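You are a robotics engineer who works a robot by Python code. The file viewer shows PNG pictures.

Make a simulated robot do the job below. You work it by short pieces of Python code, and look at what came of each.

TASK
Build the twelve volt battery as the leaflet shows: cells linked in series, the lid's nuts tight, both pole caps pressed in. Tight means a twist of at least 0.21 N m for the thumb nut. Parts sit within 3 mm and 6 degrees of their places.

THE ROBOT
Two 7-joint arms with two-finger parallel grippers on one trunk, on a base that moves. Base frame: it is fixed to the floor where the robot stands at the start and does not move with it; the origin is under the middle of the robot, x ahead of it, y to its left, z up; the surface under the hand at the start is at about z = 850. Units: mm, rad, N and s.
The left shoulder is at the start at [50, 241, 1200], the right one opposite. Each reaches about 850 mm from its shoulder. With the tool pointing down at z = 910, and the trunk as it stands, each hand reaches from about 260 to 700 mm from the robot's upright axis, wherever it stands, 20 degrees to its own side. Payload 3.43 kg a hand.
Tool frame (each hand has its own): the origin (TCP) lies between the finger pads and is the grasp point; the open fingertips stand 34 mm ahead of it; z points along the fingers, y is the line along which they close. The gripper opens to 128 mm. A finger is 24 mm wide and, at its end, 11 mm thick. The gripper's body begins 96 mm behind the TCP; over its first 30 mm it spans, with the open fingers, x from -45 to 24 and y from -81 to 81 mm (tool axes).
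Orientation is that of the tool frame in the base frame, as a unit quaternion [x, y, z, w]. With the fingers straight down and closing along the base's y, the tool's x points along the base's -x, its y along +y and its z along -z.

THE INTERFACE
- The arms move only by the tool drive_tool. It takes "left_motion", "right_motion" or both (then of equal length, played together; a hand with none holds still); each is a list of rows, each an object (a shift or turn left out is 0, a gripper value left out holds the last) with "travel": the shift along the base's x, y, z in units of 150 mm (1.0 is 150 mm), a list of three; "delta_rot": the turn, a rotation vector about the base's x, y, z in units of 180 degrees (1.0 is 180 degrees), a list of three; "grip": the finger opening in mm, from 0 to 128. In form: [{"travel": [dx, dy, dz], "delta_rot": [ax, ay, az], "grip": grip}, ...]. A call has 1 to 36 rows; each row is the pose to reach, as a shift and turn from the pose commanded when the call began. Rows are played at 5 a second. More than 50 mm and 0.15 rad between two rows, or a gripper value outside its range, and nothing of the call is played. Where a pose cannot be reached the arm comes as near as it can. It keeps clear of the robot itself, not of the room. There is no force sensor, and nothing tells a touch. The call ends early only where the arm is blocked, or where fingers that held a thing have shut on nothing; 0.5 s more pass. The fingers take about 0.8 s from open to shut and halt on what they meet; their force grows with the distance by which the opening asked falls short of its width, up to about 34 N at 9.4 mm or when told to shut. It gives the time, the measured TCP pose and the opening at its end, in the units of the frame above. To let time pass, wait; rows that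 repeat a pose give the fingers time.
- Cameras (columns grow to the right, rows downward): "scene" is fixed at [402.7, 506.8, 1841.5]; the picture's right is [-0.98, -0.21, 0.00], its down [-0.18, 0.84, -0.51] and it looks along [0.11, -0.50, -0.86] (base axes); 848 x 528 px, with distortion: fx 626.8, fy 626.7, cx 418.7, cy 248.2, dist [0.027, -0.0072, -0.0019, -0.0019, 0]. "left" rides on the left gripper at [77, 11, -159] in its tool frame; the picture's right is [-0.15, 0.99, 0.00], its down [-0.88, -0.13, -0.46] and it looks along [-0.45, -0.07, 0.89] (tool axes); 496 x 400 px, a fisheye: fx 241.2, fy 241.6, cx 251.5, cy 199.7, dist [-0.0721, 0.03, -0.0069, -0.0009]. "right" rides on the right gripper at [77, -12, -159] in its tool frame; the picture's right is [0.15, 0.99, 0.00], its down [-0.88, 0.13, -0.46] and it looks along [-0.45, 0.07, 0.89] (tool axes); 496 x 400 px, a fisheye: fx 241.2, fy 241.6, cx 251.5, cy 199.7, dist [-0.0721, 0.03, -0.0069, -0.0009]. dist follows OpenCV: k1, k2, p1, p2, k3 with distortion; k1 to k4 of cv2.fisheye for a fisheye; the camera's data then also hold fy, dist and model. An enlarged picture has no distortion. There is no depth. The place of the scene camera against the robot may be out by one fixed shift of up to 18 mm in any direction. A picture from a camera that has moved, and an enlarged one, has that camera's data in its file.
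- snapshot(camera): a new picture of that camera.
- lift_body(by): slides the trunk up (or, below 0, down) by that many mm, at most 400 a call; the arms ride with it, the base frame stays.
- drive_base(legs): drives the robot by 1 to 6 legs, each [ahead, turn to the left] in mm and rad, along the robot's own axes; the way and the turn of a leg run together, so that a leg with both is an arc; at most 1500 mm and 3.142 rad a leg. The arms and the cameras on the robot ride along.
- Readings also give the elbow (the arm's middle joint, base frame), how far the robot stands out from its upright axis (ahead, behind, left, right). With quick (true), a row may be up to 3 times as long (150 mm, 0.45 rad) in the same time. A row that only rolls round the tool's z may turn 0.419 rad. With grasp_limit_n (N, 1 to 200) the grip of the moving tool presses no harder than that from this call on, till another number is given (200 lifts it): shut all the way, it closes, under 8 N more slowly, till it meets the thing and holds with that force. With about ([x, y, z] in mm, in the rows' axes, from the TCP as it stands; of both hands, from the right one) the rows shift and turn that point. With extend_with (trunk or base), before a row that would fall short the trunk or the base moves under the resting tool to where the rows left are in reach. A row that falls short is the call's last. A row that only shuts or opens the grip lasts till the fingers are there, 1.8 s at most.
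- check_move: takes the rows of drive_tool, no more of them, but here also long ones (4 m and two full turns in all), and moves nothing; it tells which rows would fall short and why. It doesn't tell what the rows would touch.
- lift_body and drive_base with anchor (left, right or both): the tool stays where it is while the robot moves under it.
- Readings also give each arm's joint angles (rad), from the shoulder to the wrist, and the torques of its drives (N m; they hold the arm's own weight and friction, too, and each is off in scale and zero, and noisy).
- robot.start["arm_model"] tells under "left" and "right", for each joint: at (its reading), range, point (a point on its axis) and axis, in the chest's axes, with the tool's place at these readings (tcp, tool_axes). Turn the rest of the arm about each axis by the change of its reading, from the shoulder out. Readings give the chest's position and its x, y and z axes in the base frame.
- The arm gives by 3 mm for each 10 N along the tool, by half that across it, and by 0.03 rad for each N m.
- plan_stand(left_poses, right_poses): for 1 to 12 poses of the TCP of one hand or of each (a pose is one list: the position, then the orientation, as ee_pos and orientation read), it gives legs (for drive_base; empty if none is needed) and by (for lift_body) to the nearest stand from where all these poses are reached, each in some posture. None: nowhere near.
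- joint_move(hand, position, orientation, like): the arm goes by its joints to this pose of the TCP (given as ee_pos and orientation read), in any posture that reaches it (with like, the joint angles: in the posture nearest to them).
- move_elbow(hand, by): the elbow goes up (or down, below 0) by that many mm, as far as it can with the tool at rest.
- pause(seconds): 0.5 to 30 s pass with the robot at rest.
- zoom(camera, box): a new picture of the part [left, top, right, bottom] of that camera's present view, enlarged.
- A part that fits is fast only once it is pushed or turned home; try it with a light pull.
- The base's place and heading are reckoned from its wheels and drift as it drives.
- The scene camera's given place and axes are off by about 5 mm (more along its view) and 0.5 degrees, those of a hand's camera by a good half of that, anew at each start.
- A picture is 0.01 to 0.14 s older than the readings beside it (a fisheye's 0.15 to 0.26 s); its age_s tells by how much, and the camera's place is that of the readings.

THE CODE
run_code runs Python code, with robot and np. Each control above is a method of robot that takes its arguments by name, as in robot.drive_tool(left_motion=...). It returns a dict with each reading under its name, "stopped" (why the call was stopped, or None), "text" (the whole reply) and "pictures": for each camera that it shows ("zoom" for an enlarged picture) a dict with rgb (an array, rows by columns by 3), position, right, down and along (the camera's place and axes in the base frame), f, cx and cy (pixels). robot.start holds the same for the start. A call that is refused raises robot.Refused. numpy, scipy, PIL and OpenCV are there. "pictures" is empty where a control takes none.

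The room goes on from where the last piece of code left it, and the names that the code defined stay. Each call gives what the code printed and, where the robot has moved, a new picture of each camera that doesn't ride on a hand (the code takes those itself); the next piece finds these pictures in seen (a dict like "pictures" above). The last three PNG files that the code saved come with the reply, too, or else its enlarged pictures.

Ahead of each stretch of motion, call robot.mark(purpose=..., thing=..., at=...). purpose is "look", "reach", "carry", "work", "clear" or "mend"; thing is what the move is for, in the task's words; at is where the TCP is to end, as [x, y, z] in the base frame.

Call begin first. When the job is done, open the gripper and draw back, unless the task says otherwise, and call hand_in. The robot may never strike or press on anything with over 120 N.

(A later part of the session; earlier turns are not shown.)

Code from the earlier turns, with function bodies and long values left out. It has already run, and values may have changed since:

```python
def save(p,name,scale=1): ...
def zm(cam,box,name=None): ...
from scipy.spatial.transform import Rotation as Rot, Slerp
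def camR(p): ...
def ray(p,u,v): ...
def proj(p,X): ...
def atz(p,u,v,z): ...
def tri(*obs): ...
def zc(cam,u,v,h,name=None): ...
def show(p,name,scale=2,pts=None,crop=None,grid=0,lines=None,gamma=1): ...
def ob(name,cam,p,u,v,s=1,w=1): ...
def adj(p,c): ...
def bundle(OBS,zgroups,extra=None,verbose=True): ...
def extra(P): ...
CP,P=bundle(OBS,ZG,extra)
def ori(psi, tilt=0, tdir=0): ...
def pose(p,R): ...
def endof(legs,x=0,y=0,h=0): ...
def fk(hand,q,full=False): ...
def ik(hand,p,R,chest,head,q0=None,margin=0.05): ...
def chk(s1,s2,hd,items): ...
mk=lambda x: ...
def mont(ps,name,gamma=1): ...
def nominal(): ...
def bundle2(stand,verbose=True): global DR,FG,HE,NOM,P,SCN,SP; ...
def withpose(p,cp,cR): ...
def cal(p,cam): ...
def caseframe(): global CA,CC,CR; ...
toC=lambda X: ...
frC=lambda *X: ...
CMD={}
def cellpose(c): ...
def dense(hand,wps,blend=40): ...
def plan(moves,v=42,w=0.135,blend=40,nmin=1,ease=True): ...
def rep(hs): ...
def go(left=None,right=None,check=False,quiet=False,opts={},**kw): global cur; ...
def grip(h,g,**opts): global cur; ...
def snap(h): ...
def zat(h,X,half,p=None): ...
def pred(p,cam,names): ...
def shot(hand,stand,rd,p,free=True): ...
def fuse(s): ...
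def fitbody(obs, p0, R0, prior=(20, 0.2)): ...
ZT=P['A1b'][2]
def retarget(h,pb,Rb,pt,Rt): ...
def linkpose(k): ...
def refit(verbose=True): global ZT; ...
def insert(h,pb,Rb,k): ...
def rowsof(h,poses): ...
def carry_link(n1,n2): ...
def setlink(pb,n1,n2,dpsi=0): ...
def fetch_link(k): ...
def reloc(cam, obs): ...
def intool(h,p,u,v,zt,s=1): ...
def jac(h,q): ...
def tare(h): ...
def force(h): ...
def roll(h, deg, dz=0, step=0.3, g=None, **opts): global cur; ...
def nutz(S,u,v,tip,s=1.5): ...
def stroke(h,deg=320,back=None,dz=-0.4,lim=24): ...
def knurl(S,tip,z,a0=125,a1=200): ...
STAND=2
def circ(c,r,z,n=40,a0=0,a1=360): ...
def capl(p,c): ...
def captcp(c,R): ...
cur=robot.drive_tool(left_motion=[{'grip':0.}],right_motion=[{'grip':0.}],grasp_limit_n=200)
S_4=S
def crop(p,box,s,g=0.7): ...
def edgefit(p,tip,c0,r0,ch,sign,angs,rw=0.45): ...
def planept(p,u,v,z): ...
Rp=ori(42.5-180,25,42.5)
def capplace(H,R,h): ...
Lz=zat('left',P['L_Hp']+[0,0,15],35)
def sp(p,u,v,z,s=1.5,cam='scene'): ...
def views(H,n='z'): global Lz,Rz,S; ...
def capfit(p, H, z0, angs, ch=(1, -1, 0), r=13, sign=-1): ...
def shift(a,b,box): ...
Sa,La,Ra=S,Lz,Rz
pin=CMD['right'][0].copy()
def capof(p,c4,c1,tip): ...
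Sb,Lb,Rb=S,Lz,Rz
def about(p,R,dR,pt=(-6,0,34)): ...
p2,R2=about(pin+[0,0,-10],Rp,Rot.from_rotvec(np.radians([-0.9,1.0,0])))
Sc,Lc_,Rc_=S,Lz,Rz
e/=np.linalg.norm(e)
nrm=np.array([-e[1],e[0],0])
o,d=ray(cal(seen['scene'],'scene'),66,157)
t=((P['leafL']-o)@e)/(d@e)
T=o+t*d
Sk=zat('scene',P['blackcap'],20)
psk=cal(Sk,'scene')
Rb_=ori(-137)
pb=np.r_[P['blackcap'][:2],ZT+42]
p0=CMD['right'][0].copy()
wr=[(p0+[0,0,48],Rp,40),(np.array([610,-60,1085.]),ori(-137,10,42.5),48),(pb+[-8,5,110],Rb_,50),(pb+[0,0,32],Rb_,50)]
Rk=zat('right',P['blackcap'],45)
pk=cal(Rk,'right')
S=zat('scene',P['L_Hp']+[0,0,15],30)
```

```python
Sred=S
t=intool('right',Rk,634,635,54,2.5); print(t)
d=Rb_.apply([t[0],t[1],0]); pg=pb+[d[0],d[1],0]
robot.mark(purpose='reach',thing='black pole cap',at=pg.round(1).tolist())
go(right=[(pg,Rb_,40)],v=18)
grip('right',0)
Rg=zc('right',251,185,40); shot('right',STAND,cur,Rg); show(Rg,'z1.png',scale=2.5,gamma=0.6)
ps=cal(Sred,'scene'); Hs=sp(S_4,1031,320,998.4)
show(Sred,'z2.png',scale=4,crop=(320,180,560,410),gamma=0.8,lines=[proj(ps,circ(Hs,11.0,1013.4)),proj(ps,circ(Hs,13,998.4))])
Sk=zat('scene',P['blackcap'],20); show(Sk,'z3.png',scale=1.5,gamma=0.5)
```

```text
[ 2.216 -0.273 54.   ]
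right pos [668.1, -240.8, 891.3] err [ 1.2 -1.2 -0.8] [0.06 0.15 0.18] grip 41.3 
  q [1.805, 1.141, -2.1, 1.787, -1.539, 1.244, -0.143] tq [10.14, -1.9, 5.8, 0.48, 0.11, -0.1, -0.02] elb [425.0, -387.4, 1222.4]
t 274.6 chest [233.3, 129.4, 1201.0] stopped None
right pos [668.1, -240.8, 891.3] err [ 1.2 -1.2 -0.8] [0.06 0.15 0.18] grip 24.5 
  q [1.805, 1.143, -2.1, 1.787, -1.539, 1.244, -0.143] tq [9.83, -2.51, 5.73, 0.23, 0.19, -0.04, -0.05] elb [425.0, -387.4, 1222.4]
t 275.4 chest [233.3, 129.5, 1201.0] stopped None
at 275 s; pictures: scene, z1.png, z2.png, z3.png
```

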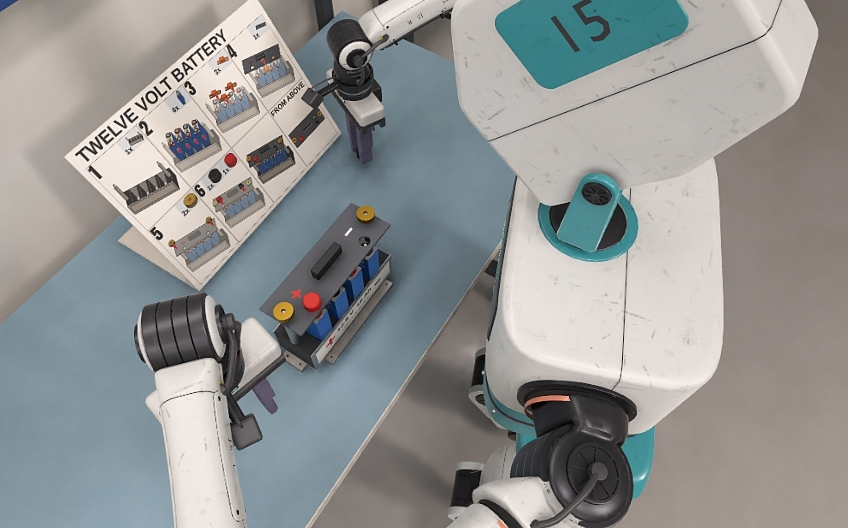

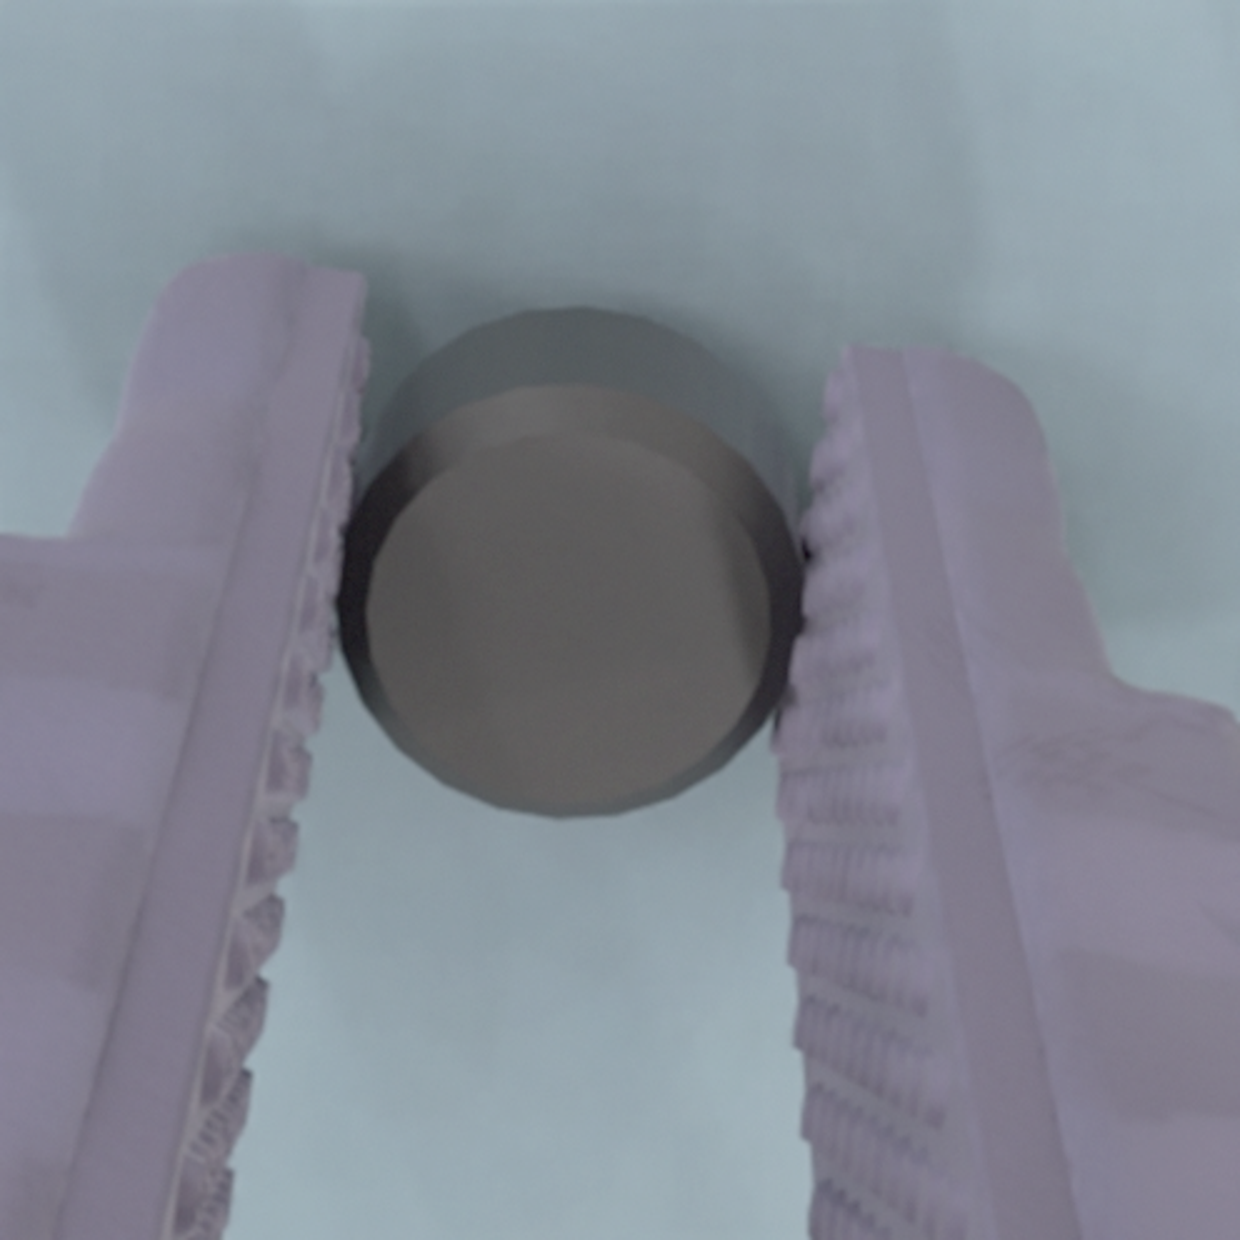

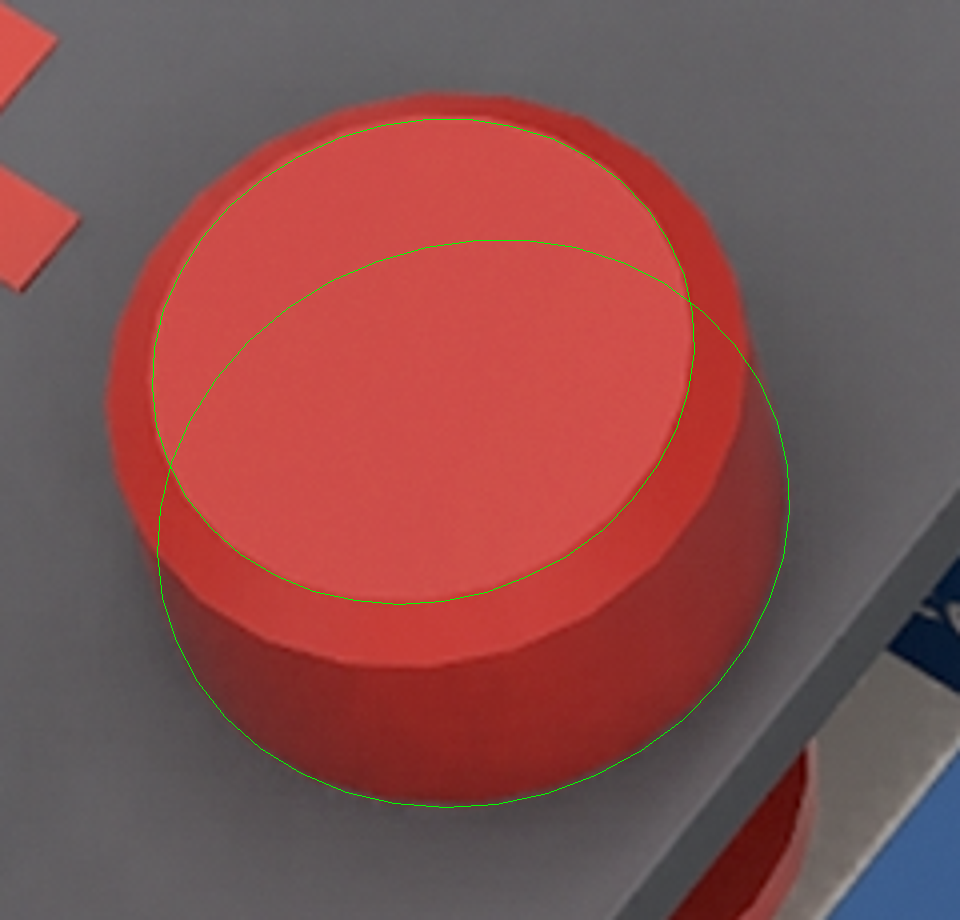

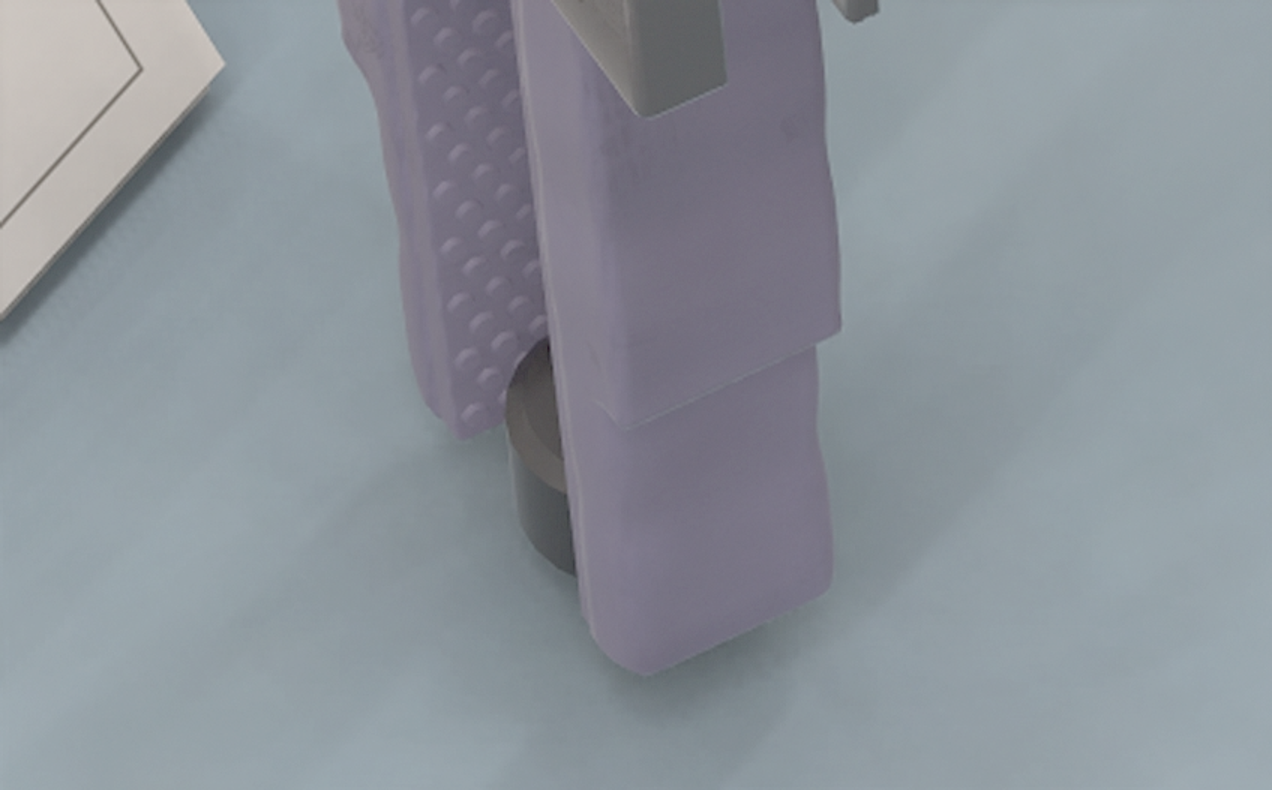

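```python
for zt in (21,22,23):
    a_=intool('right',Rg,366,612,zt,2.5); b_=intool('right',Rg,771,622,zt,2.5); print(zt,intool('right',Rg,568,619,zt,2.5),np.linalg.norm(a_-b_))
tb=intool('right',Rg,568,619,22,2.5)
Sm0=zat('scene',P['L_Hm']+[0,0,15],30)
Rm=ori(-107); dm=Rm.apply([tb[0],tb[1],0])
pm=np.r_[P['L_Hm'][:2]-dm[:2],998.4+42]      # stem bottom at lid top
p0=CMD['right'][0].copy()
wr=[(p0+[0,0,50],Rb_,0),(np.array([625,-120,1082.]),ori(-122),0),(pm+[0,0,45],Rm,0),(pm+[0,0,20],Rm,0)]
go(right=wr,check=True,v=36,blend=25)
robot.mark(purpose='carry',thing='black pole cap',at=(pm+[0,0,-5]).round(1).tolist())
go(right=wr,v=36,blend=25)
tare('right')
Rh=zc('right',251,185,40); shot('right',STAND,cur,Rh); print(shift(Rg,Rh,(160,180,300,300)))
Rw=zc('right',251,205,70); shot('right',STAND,cur,Rw); pw=cal(Rw,'right')
show(Rh,'z1.png',scale=2.5,gamma=0.7,lines=[proj(cal(Rh,'right'),circ(P['L_Hm'],9.35,998.4))])
show(Rw,'z2.png',scale=2.5,gamma=0.7,pts=proj(pw,np.array([P[k] for k in ('L_c2','L_c3','tipR','L_minus')])))
S=zat('scene',P['L_Hm']+[0,0,15],30); mont([Sm0,S],'z3.png',0.7)
```

```text
21 [-1.224 -0.406 21.   ] 21.92838102742437
22 [-1.65  -0.363 22.   ] 22.04988724072581
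23 [-2.076 -0.32  23.   ] 22.17139345402725
14 rows: every row is in reach
right pos [584.9, 35.7, 1060.7] err [ 0.7 -0.4  0.3] [0.28 0.2  0.07] grip 24.5 
  q [2.096, 0.543, -1.805, 2.051, -1.145, 1.414, 0.141] tq [10.42, 0.26, 4.99, -1.45, 0.09, -0.03, -0.12] elb [525.2, -257.7, 1334.3]
t 278.7 chest [233.3, 129.5, 1200.5] stopped None
[ 1.97 -2.68  0.8 ]
at 279 s; pictures: scene, z1.png, z2.png, z3.png
```

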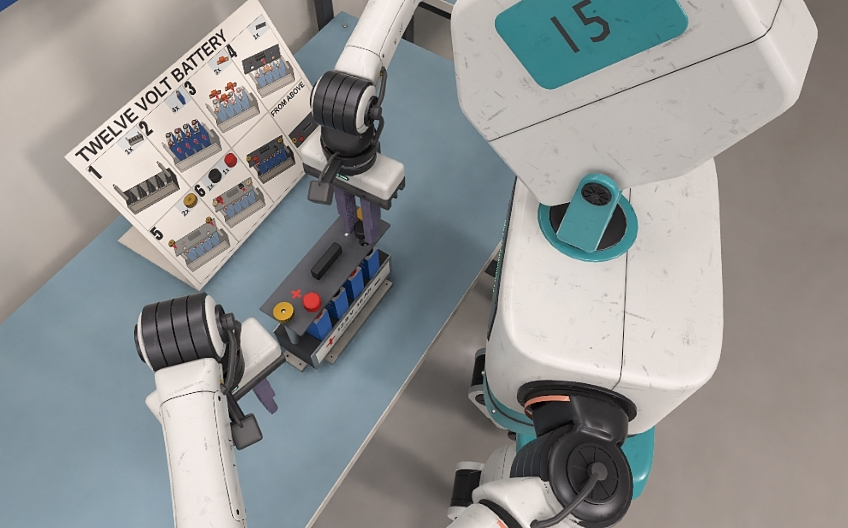

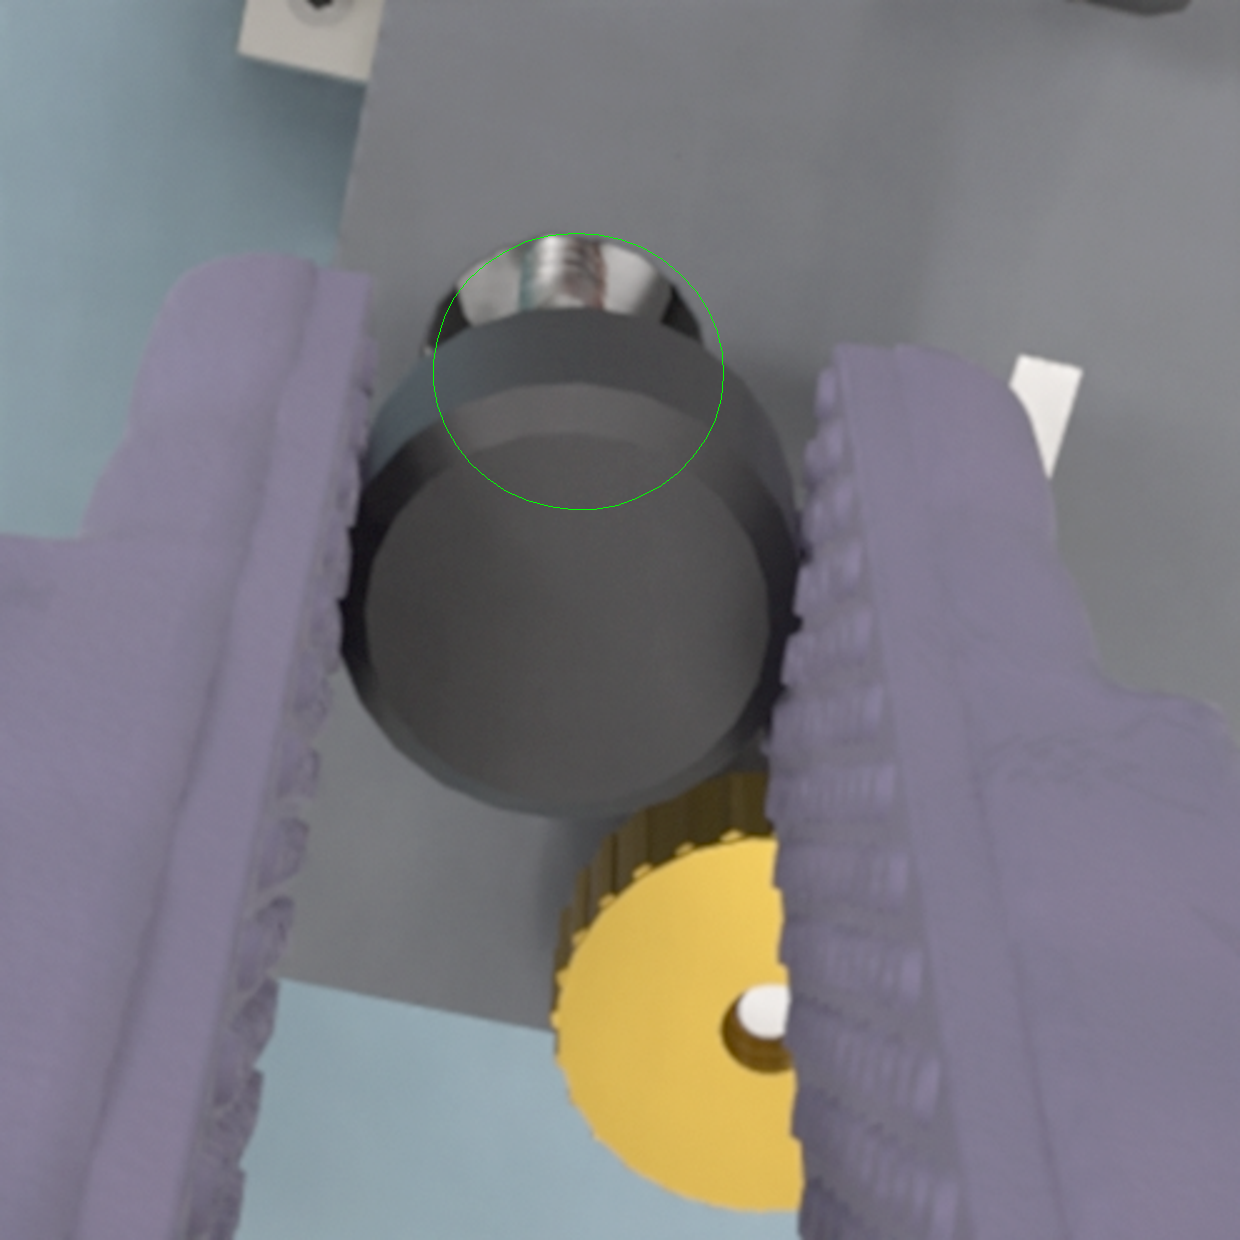

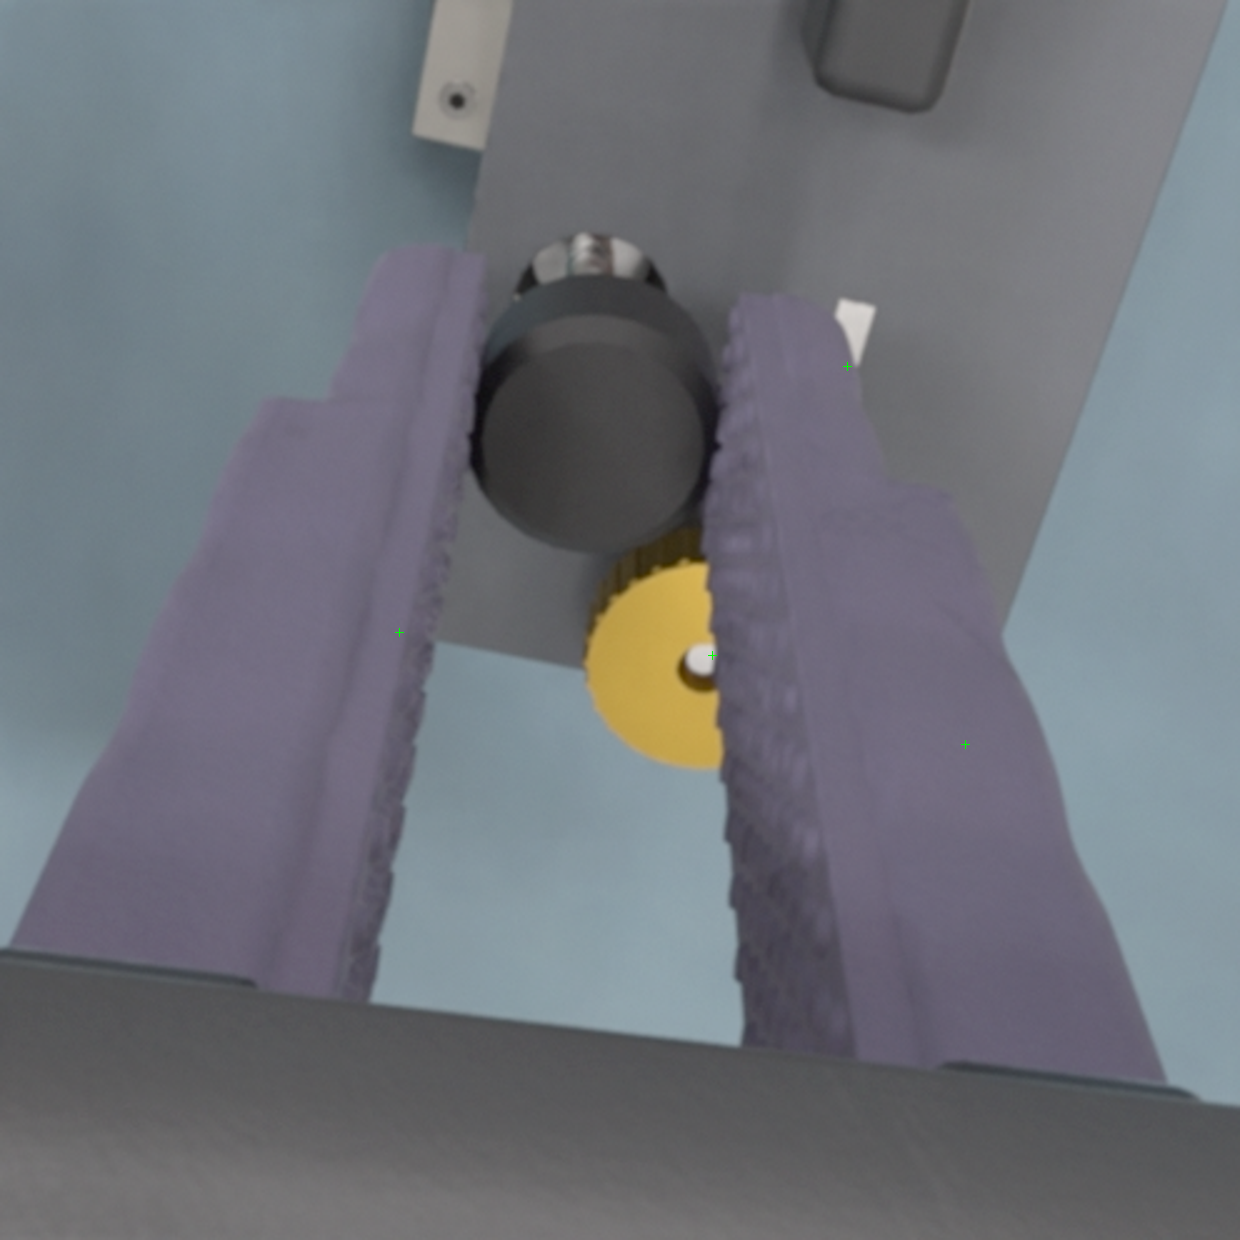

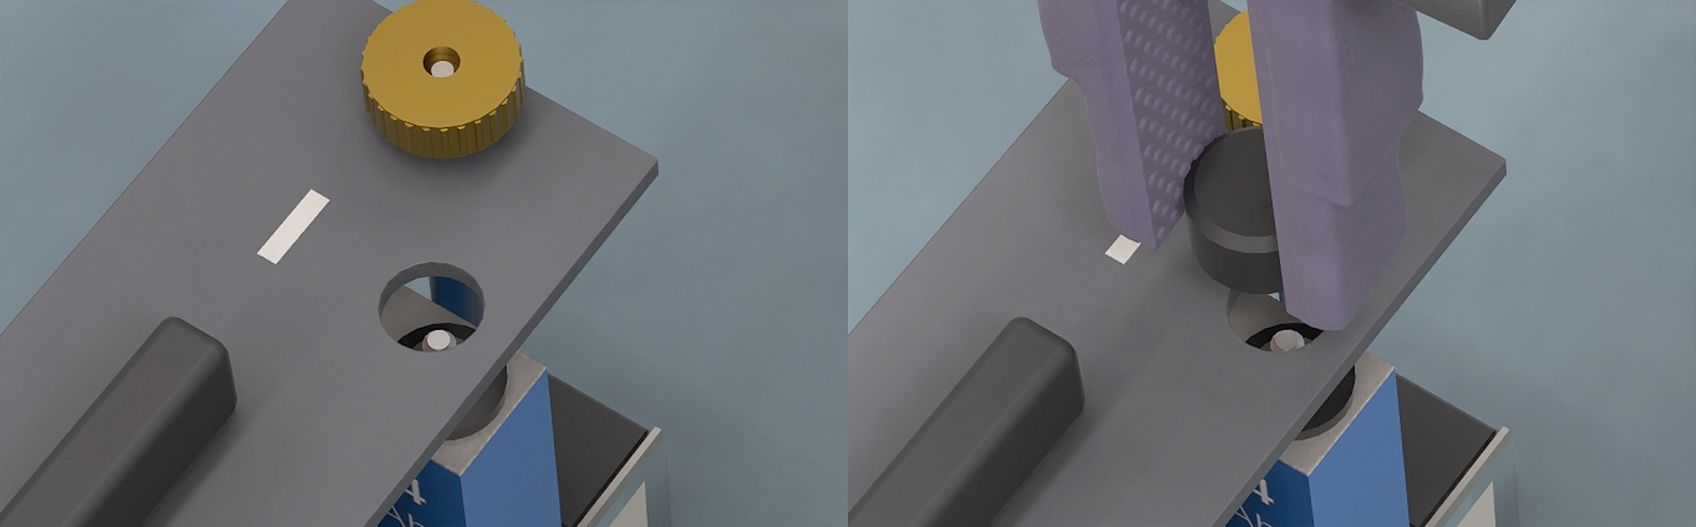

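```python
th=intool('right',Rh,564,373,62.2,2.5); tb=intool('right',Rh,567,618,22,2.5); print(th,tb)
ph_=cal(Rh,'right'); Hh=sp(Rh,564,373,998.4,2.5,'right'); Ch=sp(Rh,567,618,1038.6,2.5,'right'); print(Hh-Ch, Rm.apply(th-tb))
dd=0.5*((Hh-Ch)+Rm.apply(th-tb)); assert np.linalg.norm(dd[:2])<1.5
pm2=pm+[dd[0],dd[1],0]
go(right=[(pm2+[0,0,8],Rm,0),(pm2+[0,0,-2.7],Rm,0)],v=9,blend=5)
F=force('right')
Sa=zat('scene',P['L_Hm']+[0,0,15],30); Ra=zc('right',251,185,40)
if abs(F[2])<4.5:
    robot.mark(purpose='work',thing='black pole cap',at=(pm2+[0,0,-5]).round(1).tolist())
    go(right=[(pm2+[0,0,-13],Rm,0)],v=4)
    force('right')
Sc=zat('scene',P['L_Hm']+[0,0,15],30); Rz=zc('right',251,185,40)
Hs2=sp(Sm0,431.5,306.5,998.4,1); ps=cal(Sc,'scene'); print(toC(Hs2))
ln=[proj(ps,circ(Hs2,11.0,1013.4)),proj(ps,circ(Hs2,13,998.4))]
show(Sa,'z1.png',scale=3,crop=(280,150,620,420),gamma=0.6,lines=ln); show(Sc,'z2.png',scale=3,crop=(280,150,620,420),gamma=0.6,lines=ln); mont([Ra,Rz],'z3.png',0.7)
print(shift(Sa,Sc,(350,230,430,340)))
```

```text
[-1.788 -1.269 62.2  ] [-1.6   -0.425 22.   ]
[ -1.015   0.294 -40.2  ] [ -0.862   0.067 -40.2  ]
right pos [584.4, 35.3, 1038.7] err [ 1.1 -1.   1. ] [0.37 0.27 0.01] grip 24.5 
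  q [2.058, 0.541, -1.833, 2.075, -1.197, 1.374, 0.162] tq [10.29, 0.0, 4.63, -1.5, -0.14, 0.31, -0.09] elb [528.9, -254.7, 1324.6]
t 280.0 chest [233.6, 130.4, 1200.8] stopped None
  push (case axes) N [ 1.2 -1.1 -0.6] twist about up -0.02
right pos [584.3, 36.3, 1036.6] err [1.  0.  9.2] [0.   0.   0.01] grip 24.5 
  q [2.053, 0.536, -1.836, 2.075, -1.208, 1.372, 0.169] tq [5.2, -1.93, -0.06, -0.03, -0.47, -0.01, 0.01] elb [529.6, -253.5, 1324.6]
t 281.1 chest [232.2, 129.7, 1198.9] stopped None
  push (case axes) N [  2.3   0.6 -19.2] twist about up -0.1
[-22.344 -64.271 998.4  ]
[ 1.36 10.    0.97]
at 281 s; pictures: scene, z1.png, z2.png, z3.png
```

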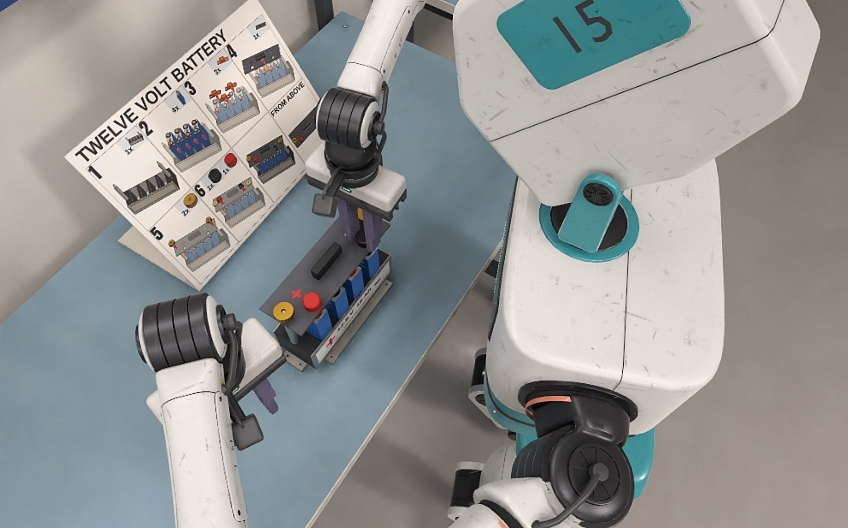

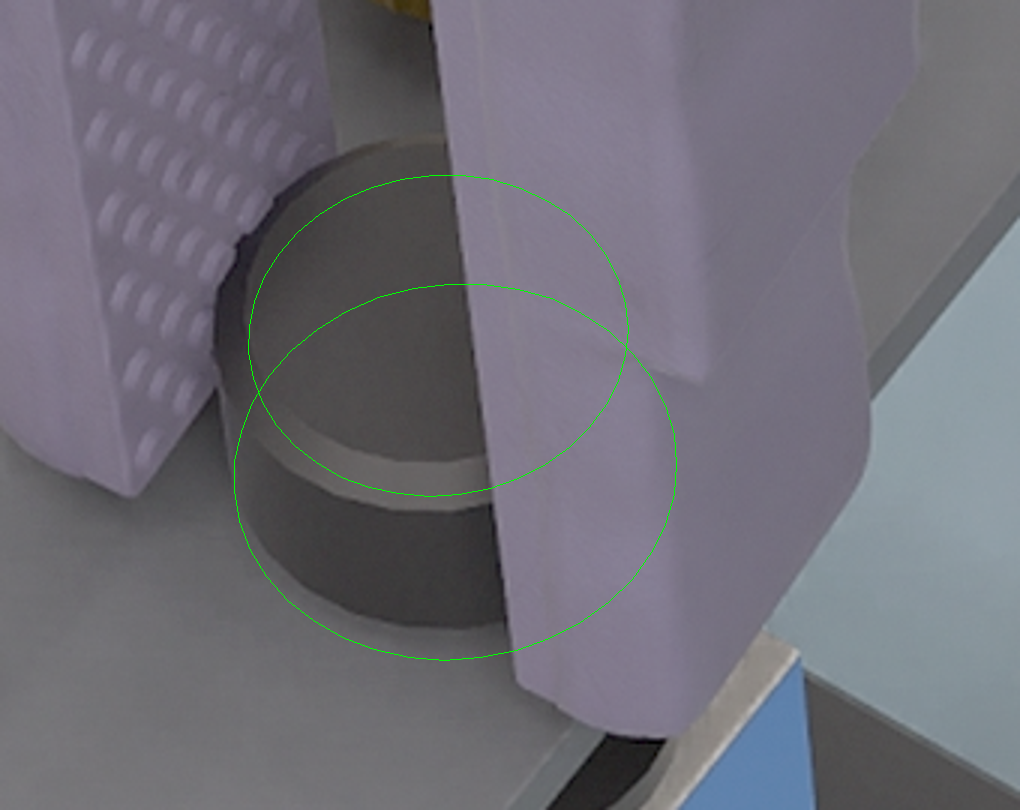

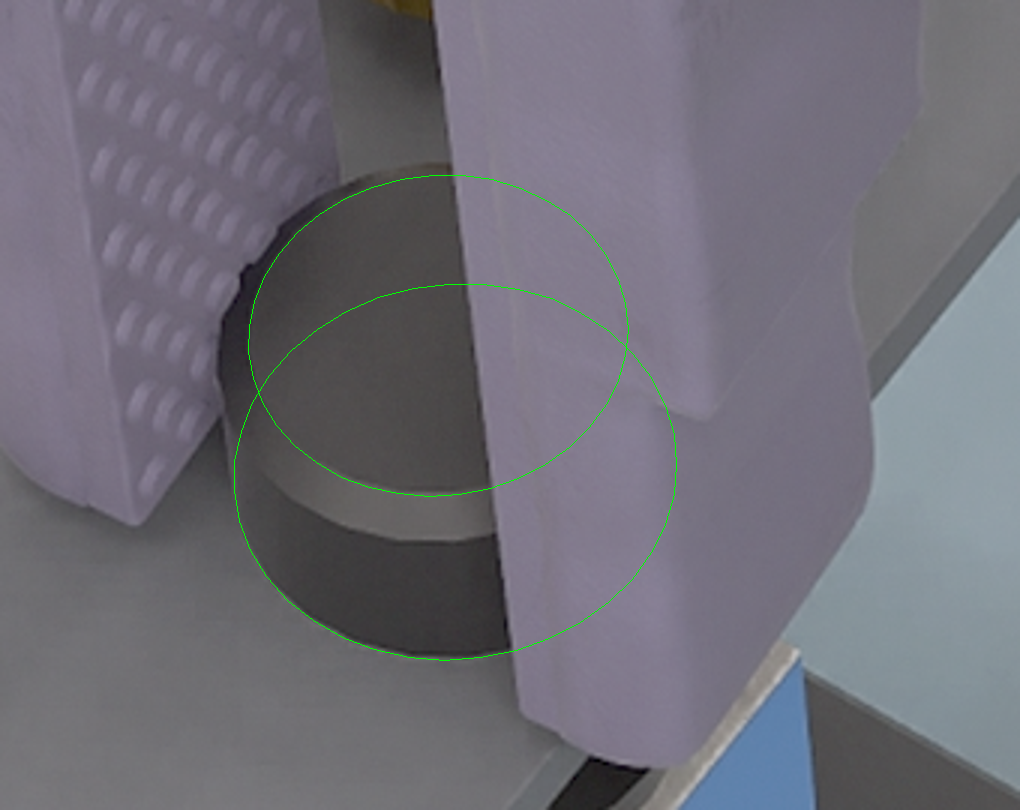

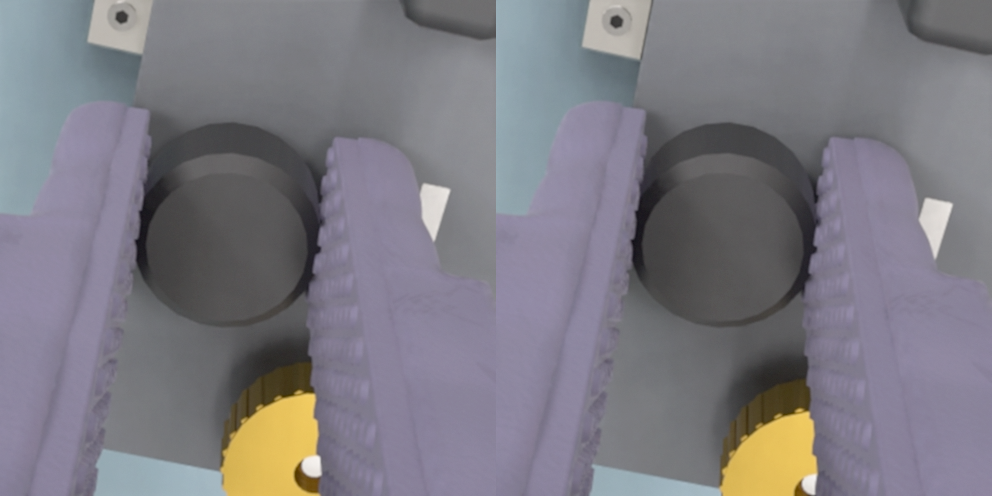

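```python
go(right=[(pm2+[0,0,-2.8],Rm,0)],v=5)
force('right')
Sd=zat('scene',P['L_Hm']+[0,0,15],30)
print('vs loose',shift(Sa,Sd,(350,230,430,340)),'vs pressed',shift(Sc,Sd,(352,240,432,350)))
show(Sd,'z1.png',scale=3,crop=(280,150,620,420),gamma=0.6,lines=ln)
```

```text
right pos [584.5, 36.3, 1036.7] err [ 1.2  0.  -0.9] [0.   0.   0.01] grip 24.5 
  q [2.054, 0.538, -1.833, 2.077, -1.204, 1.375, 0.171] tq [12.06, 1.34, 5.79, -1.7, 0.11, 0.93, -0.08] elb [529.6, -253.5, 1324.6]
t 282.2 chest [233.7, 129.3, 1201.0] stopped None
  push (case axes) N [ 0.9 -4.   6.3] twist about up -0.03
vs loose [1.03 9.78 0.98] vs pressed [-0.28 -0.19  0.98]
at 282 s; pictures: scene, z1.png
```

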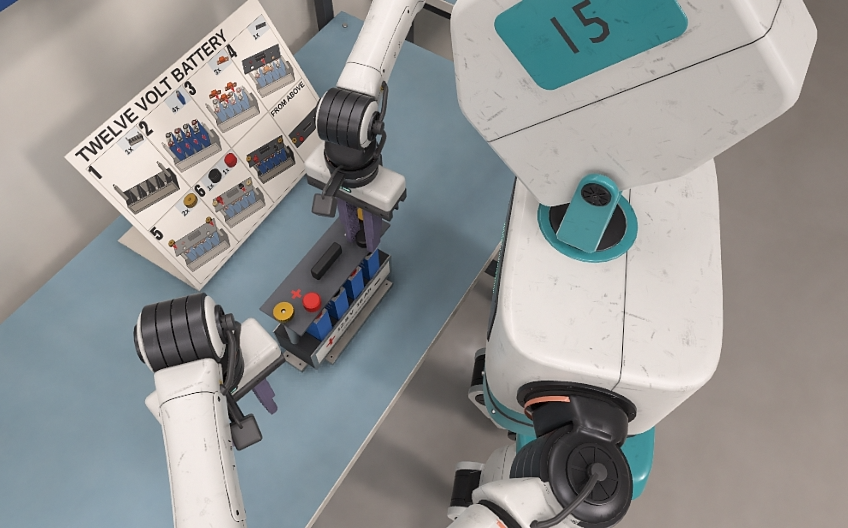

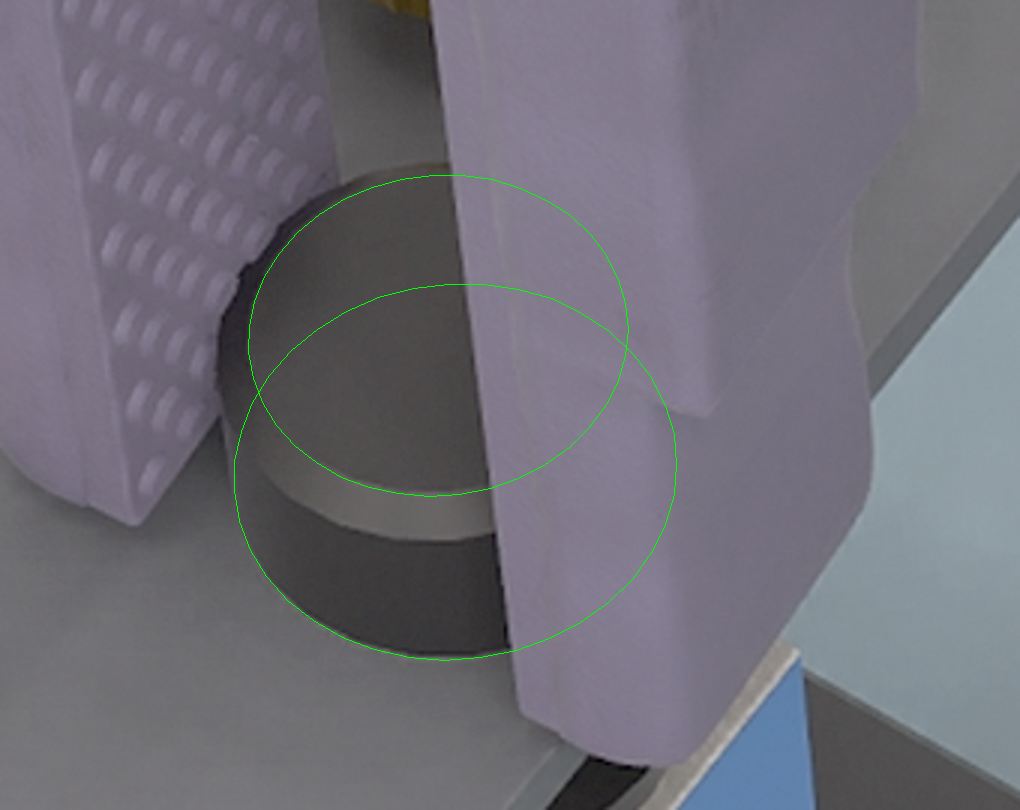

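```python
p0=CMD['right'][0].copy()
wr=[(p0+[0,0,48],Rm,42),(np.array([560,-160,1115.]),ori(-125),60)]
go(right=wr,check=True,blend=25)
robot.mark(purpose='clear',thing='black pole cap',at=wr[-1][0].tolist())
grip('right',40)
go(right=wr,blend=25)
F1=zc('scene',328,285,92); show(F1,'z1.png',scale=1.8,gamma=0.75)
F2=zc('scene',235,165,105); show(F2,'z2.png',scale=1.8)
F3=zat('scene',P['L_Hm']+[0,0,15],30); F4=zat('scene',P['L_Hp']+[0,0,15],30); mont([F3,F4],'z3.png',0.7)
print('minus nut',shift(Sm0,F3,(365,60,520,160)),'black cap',shift(Sc,F3,(365,270,432,370)),'plus nut',shift(Sred,F4,(95,380,280,475)),'red cap',shift(Sred,F4,(345,200,520,385)))
```

```text
8 rows: every row is in reach
right pos [584.1, 36.5, 1037.5] err [ 0.8  0.2 -0.1] [0.02 0.16 0.01] grip 39.8 
  q [2.054, 0.536, -1.831, 2.075, -1.203, 1.377, 0.169] tq [10.29, -0.64, 5.04, -1.55, 0.12, -0.07, -0.02] elb [529.6, -253.5, 1324.6]
t 283.6 chest [233.4, 129.0, 1201.3] stopped None
right pos [560.6, -161.4, 1115.5] err [ 0.6 -1.4  0.5] [ 0.42 -0.3  -0.08] grip 59.9 
  q [2.302, 1.201, -1.833, 2.171, -1.114, 1.765, 0.021] tq [6.79, -5.38, 4.42, -1.89, 0.09, -0.01, -0.01] elb [378.3, -394.8, 1283.4]
t 285.6 chest [233.6, 129.0, 1198.9] stopped None
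minus nut [-0.1  -0.17  0.99] black cap [-0.19 -0.    0.82] plus nut [ 0.06 -0.13  1.  ] red cap [-0.01 -0.11  1.  ]
at 286 s; pictures: scene, z1.png, z2.png, z3.png
```

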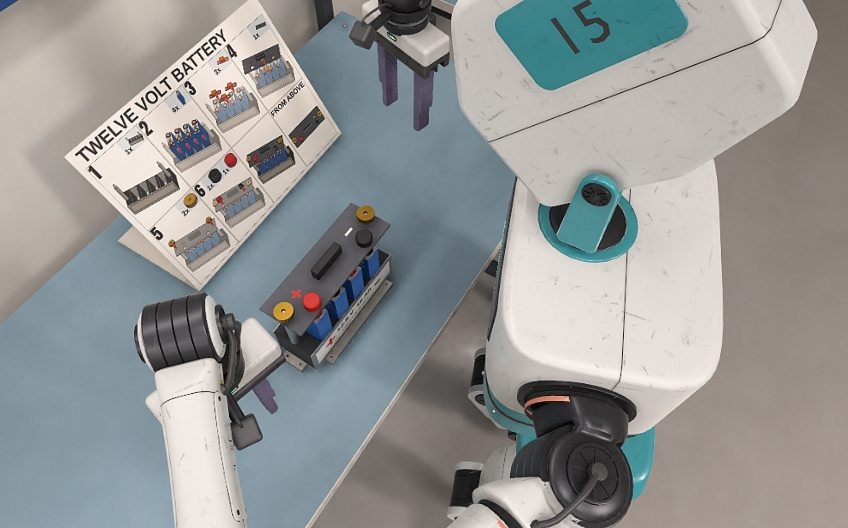

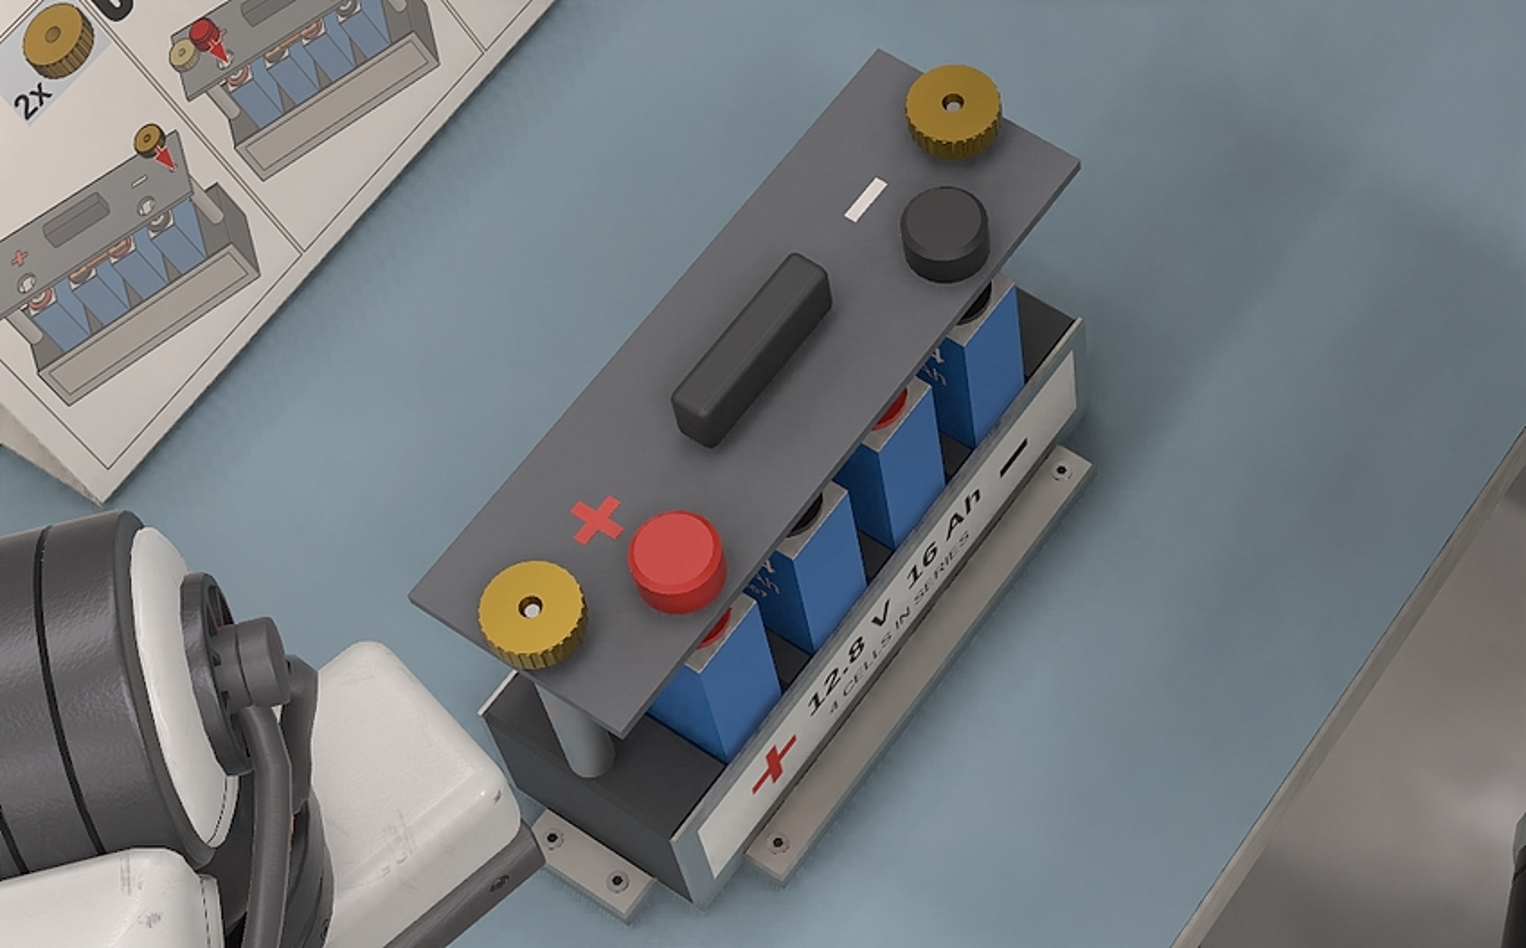

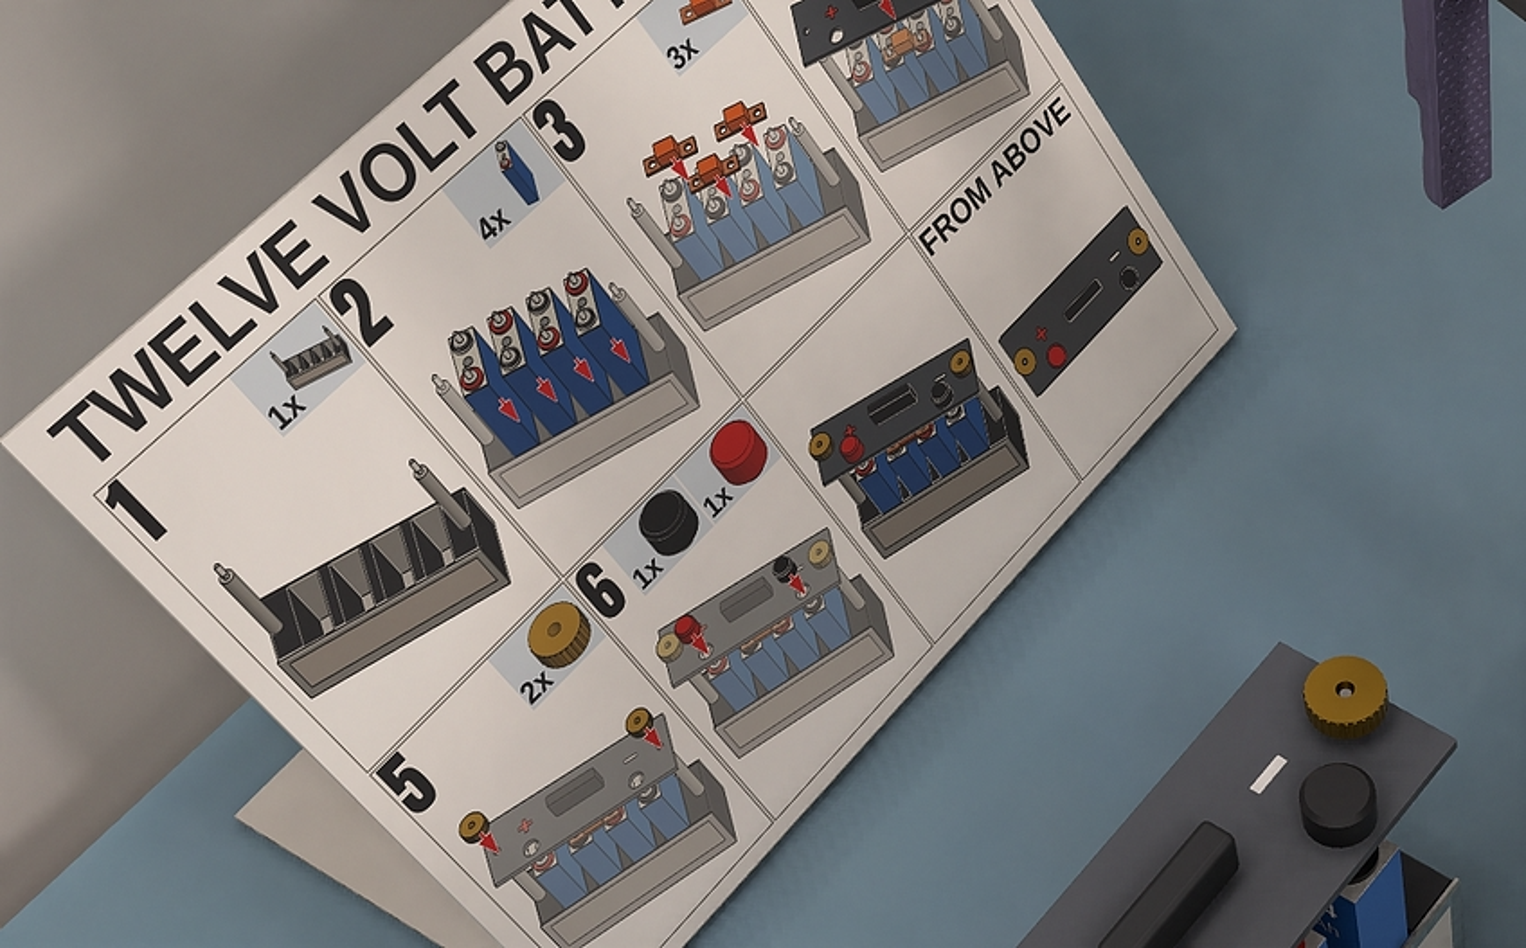

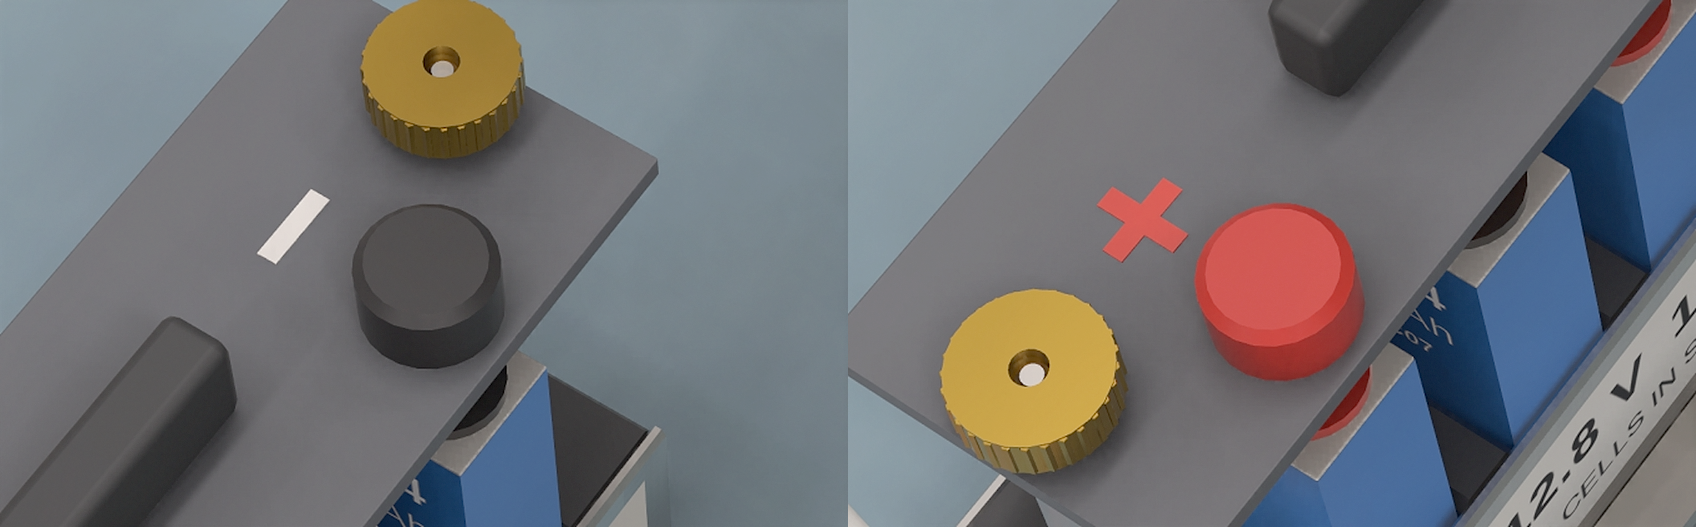

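Request:
hand_in()

```text
Handed in.
```

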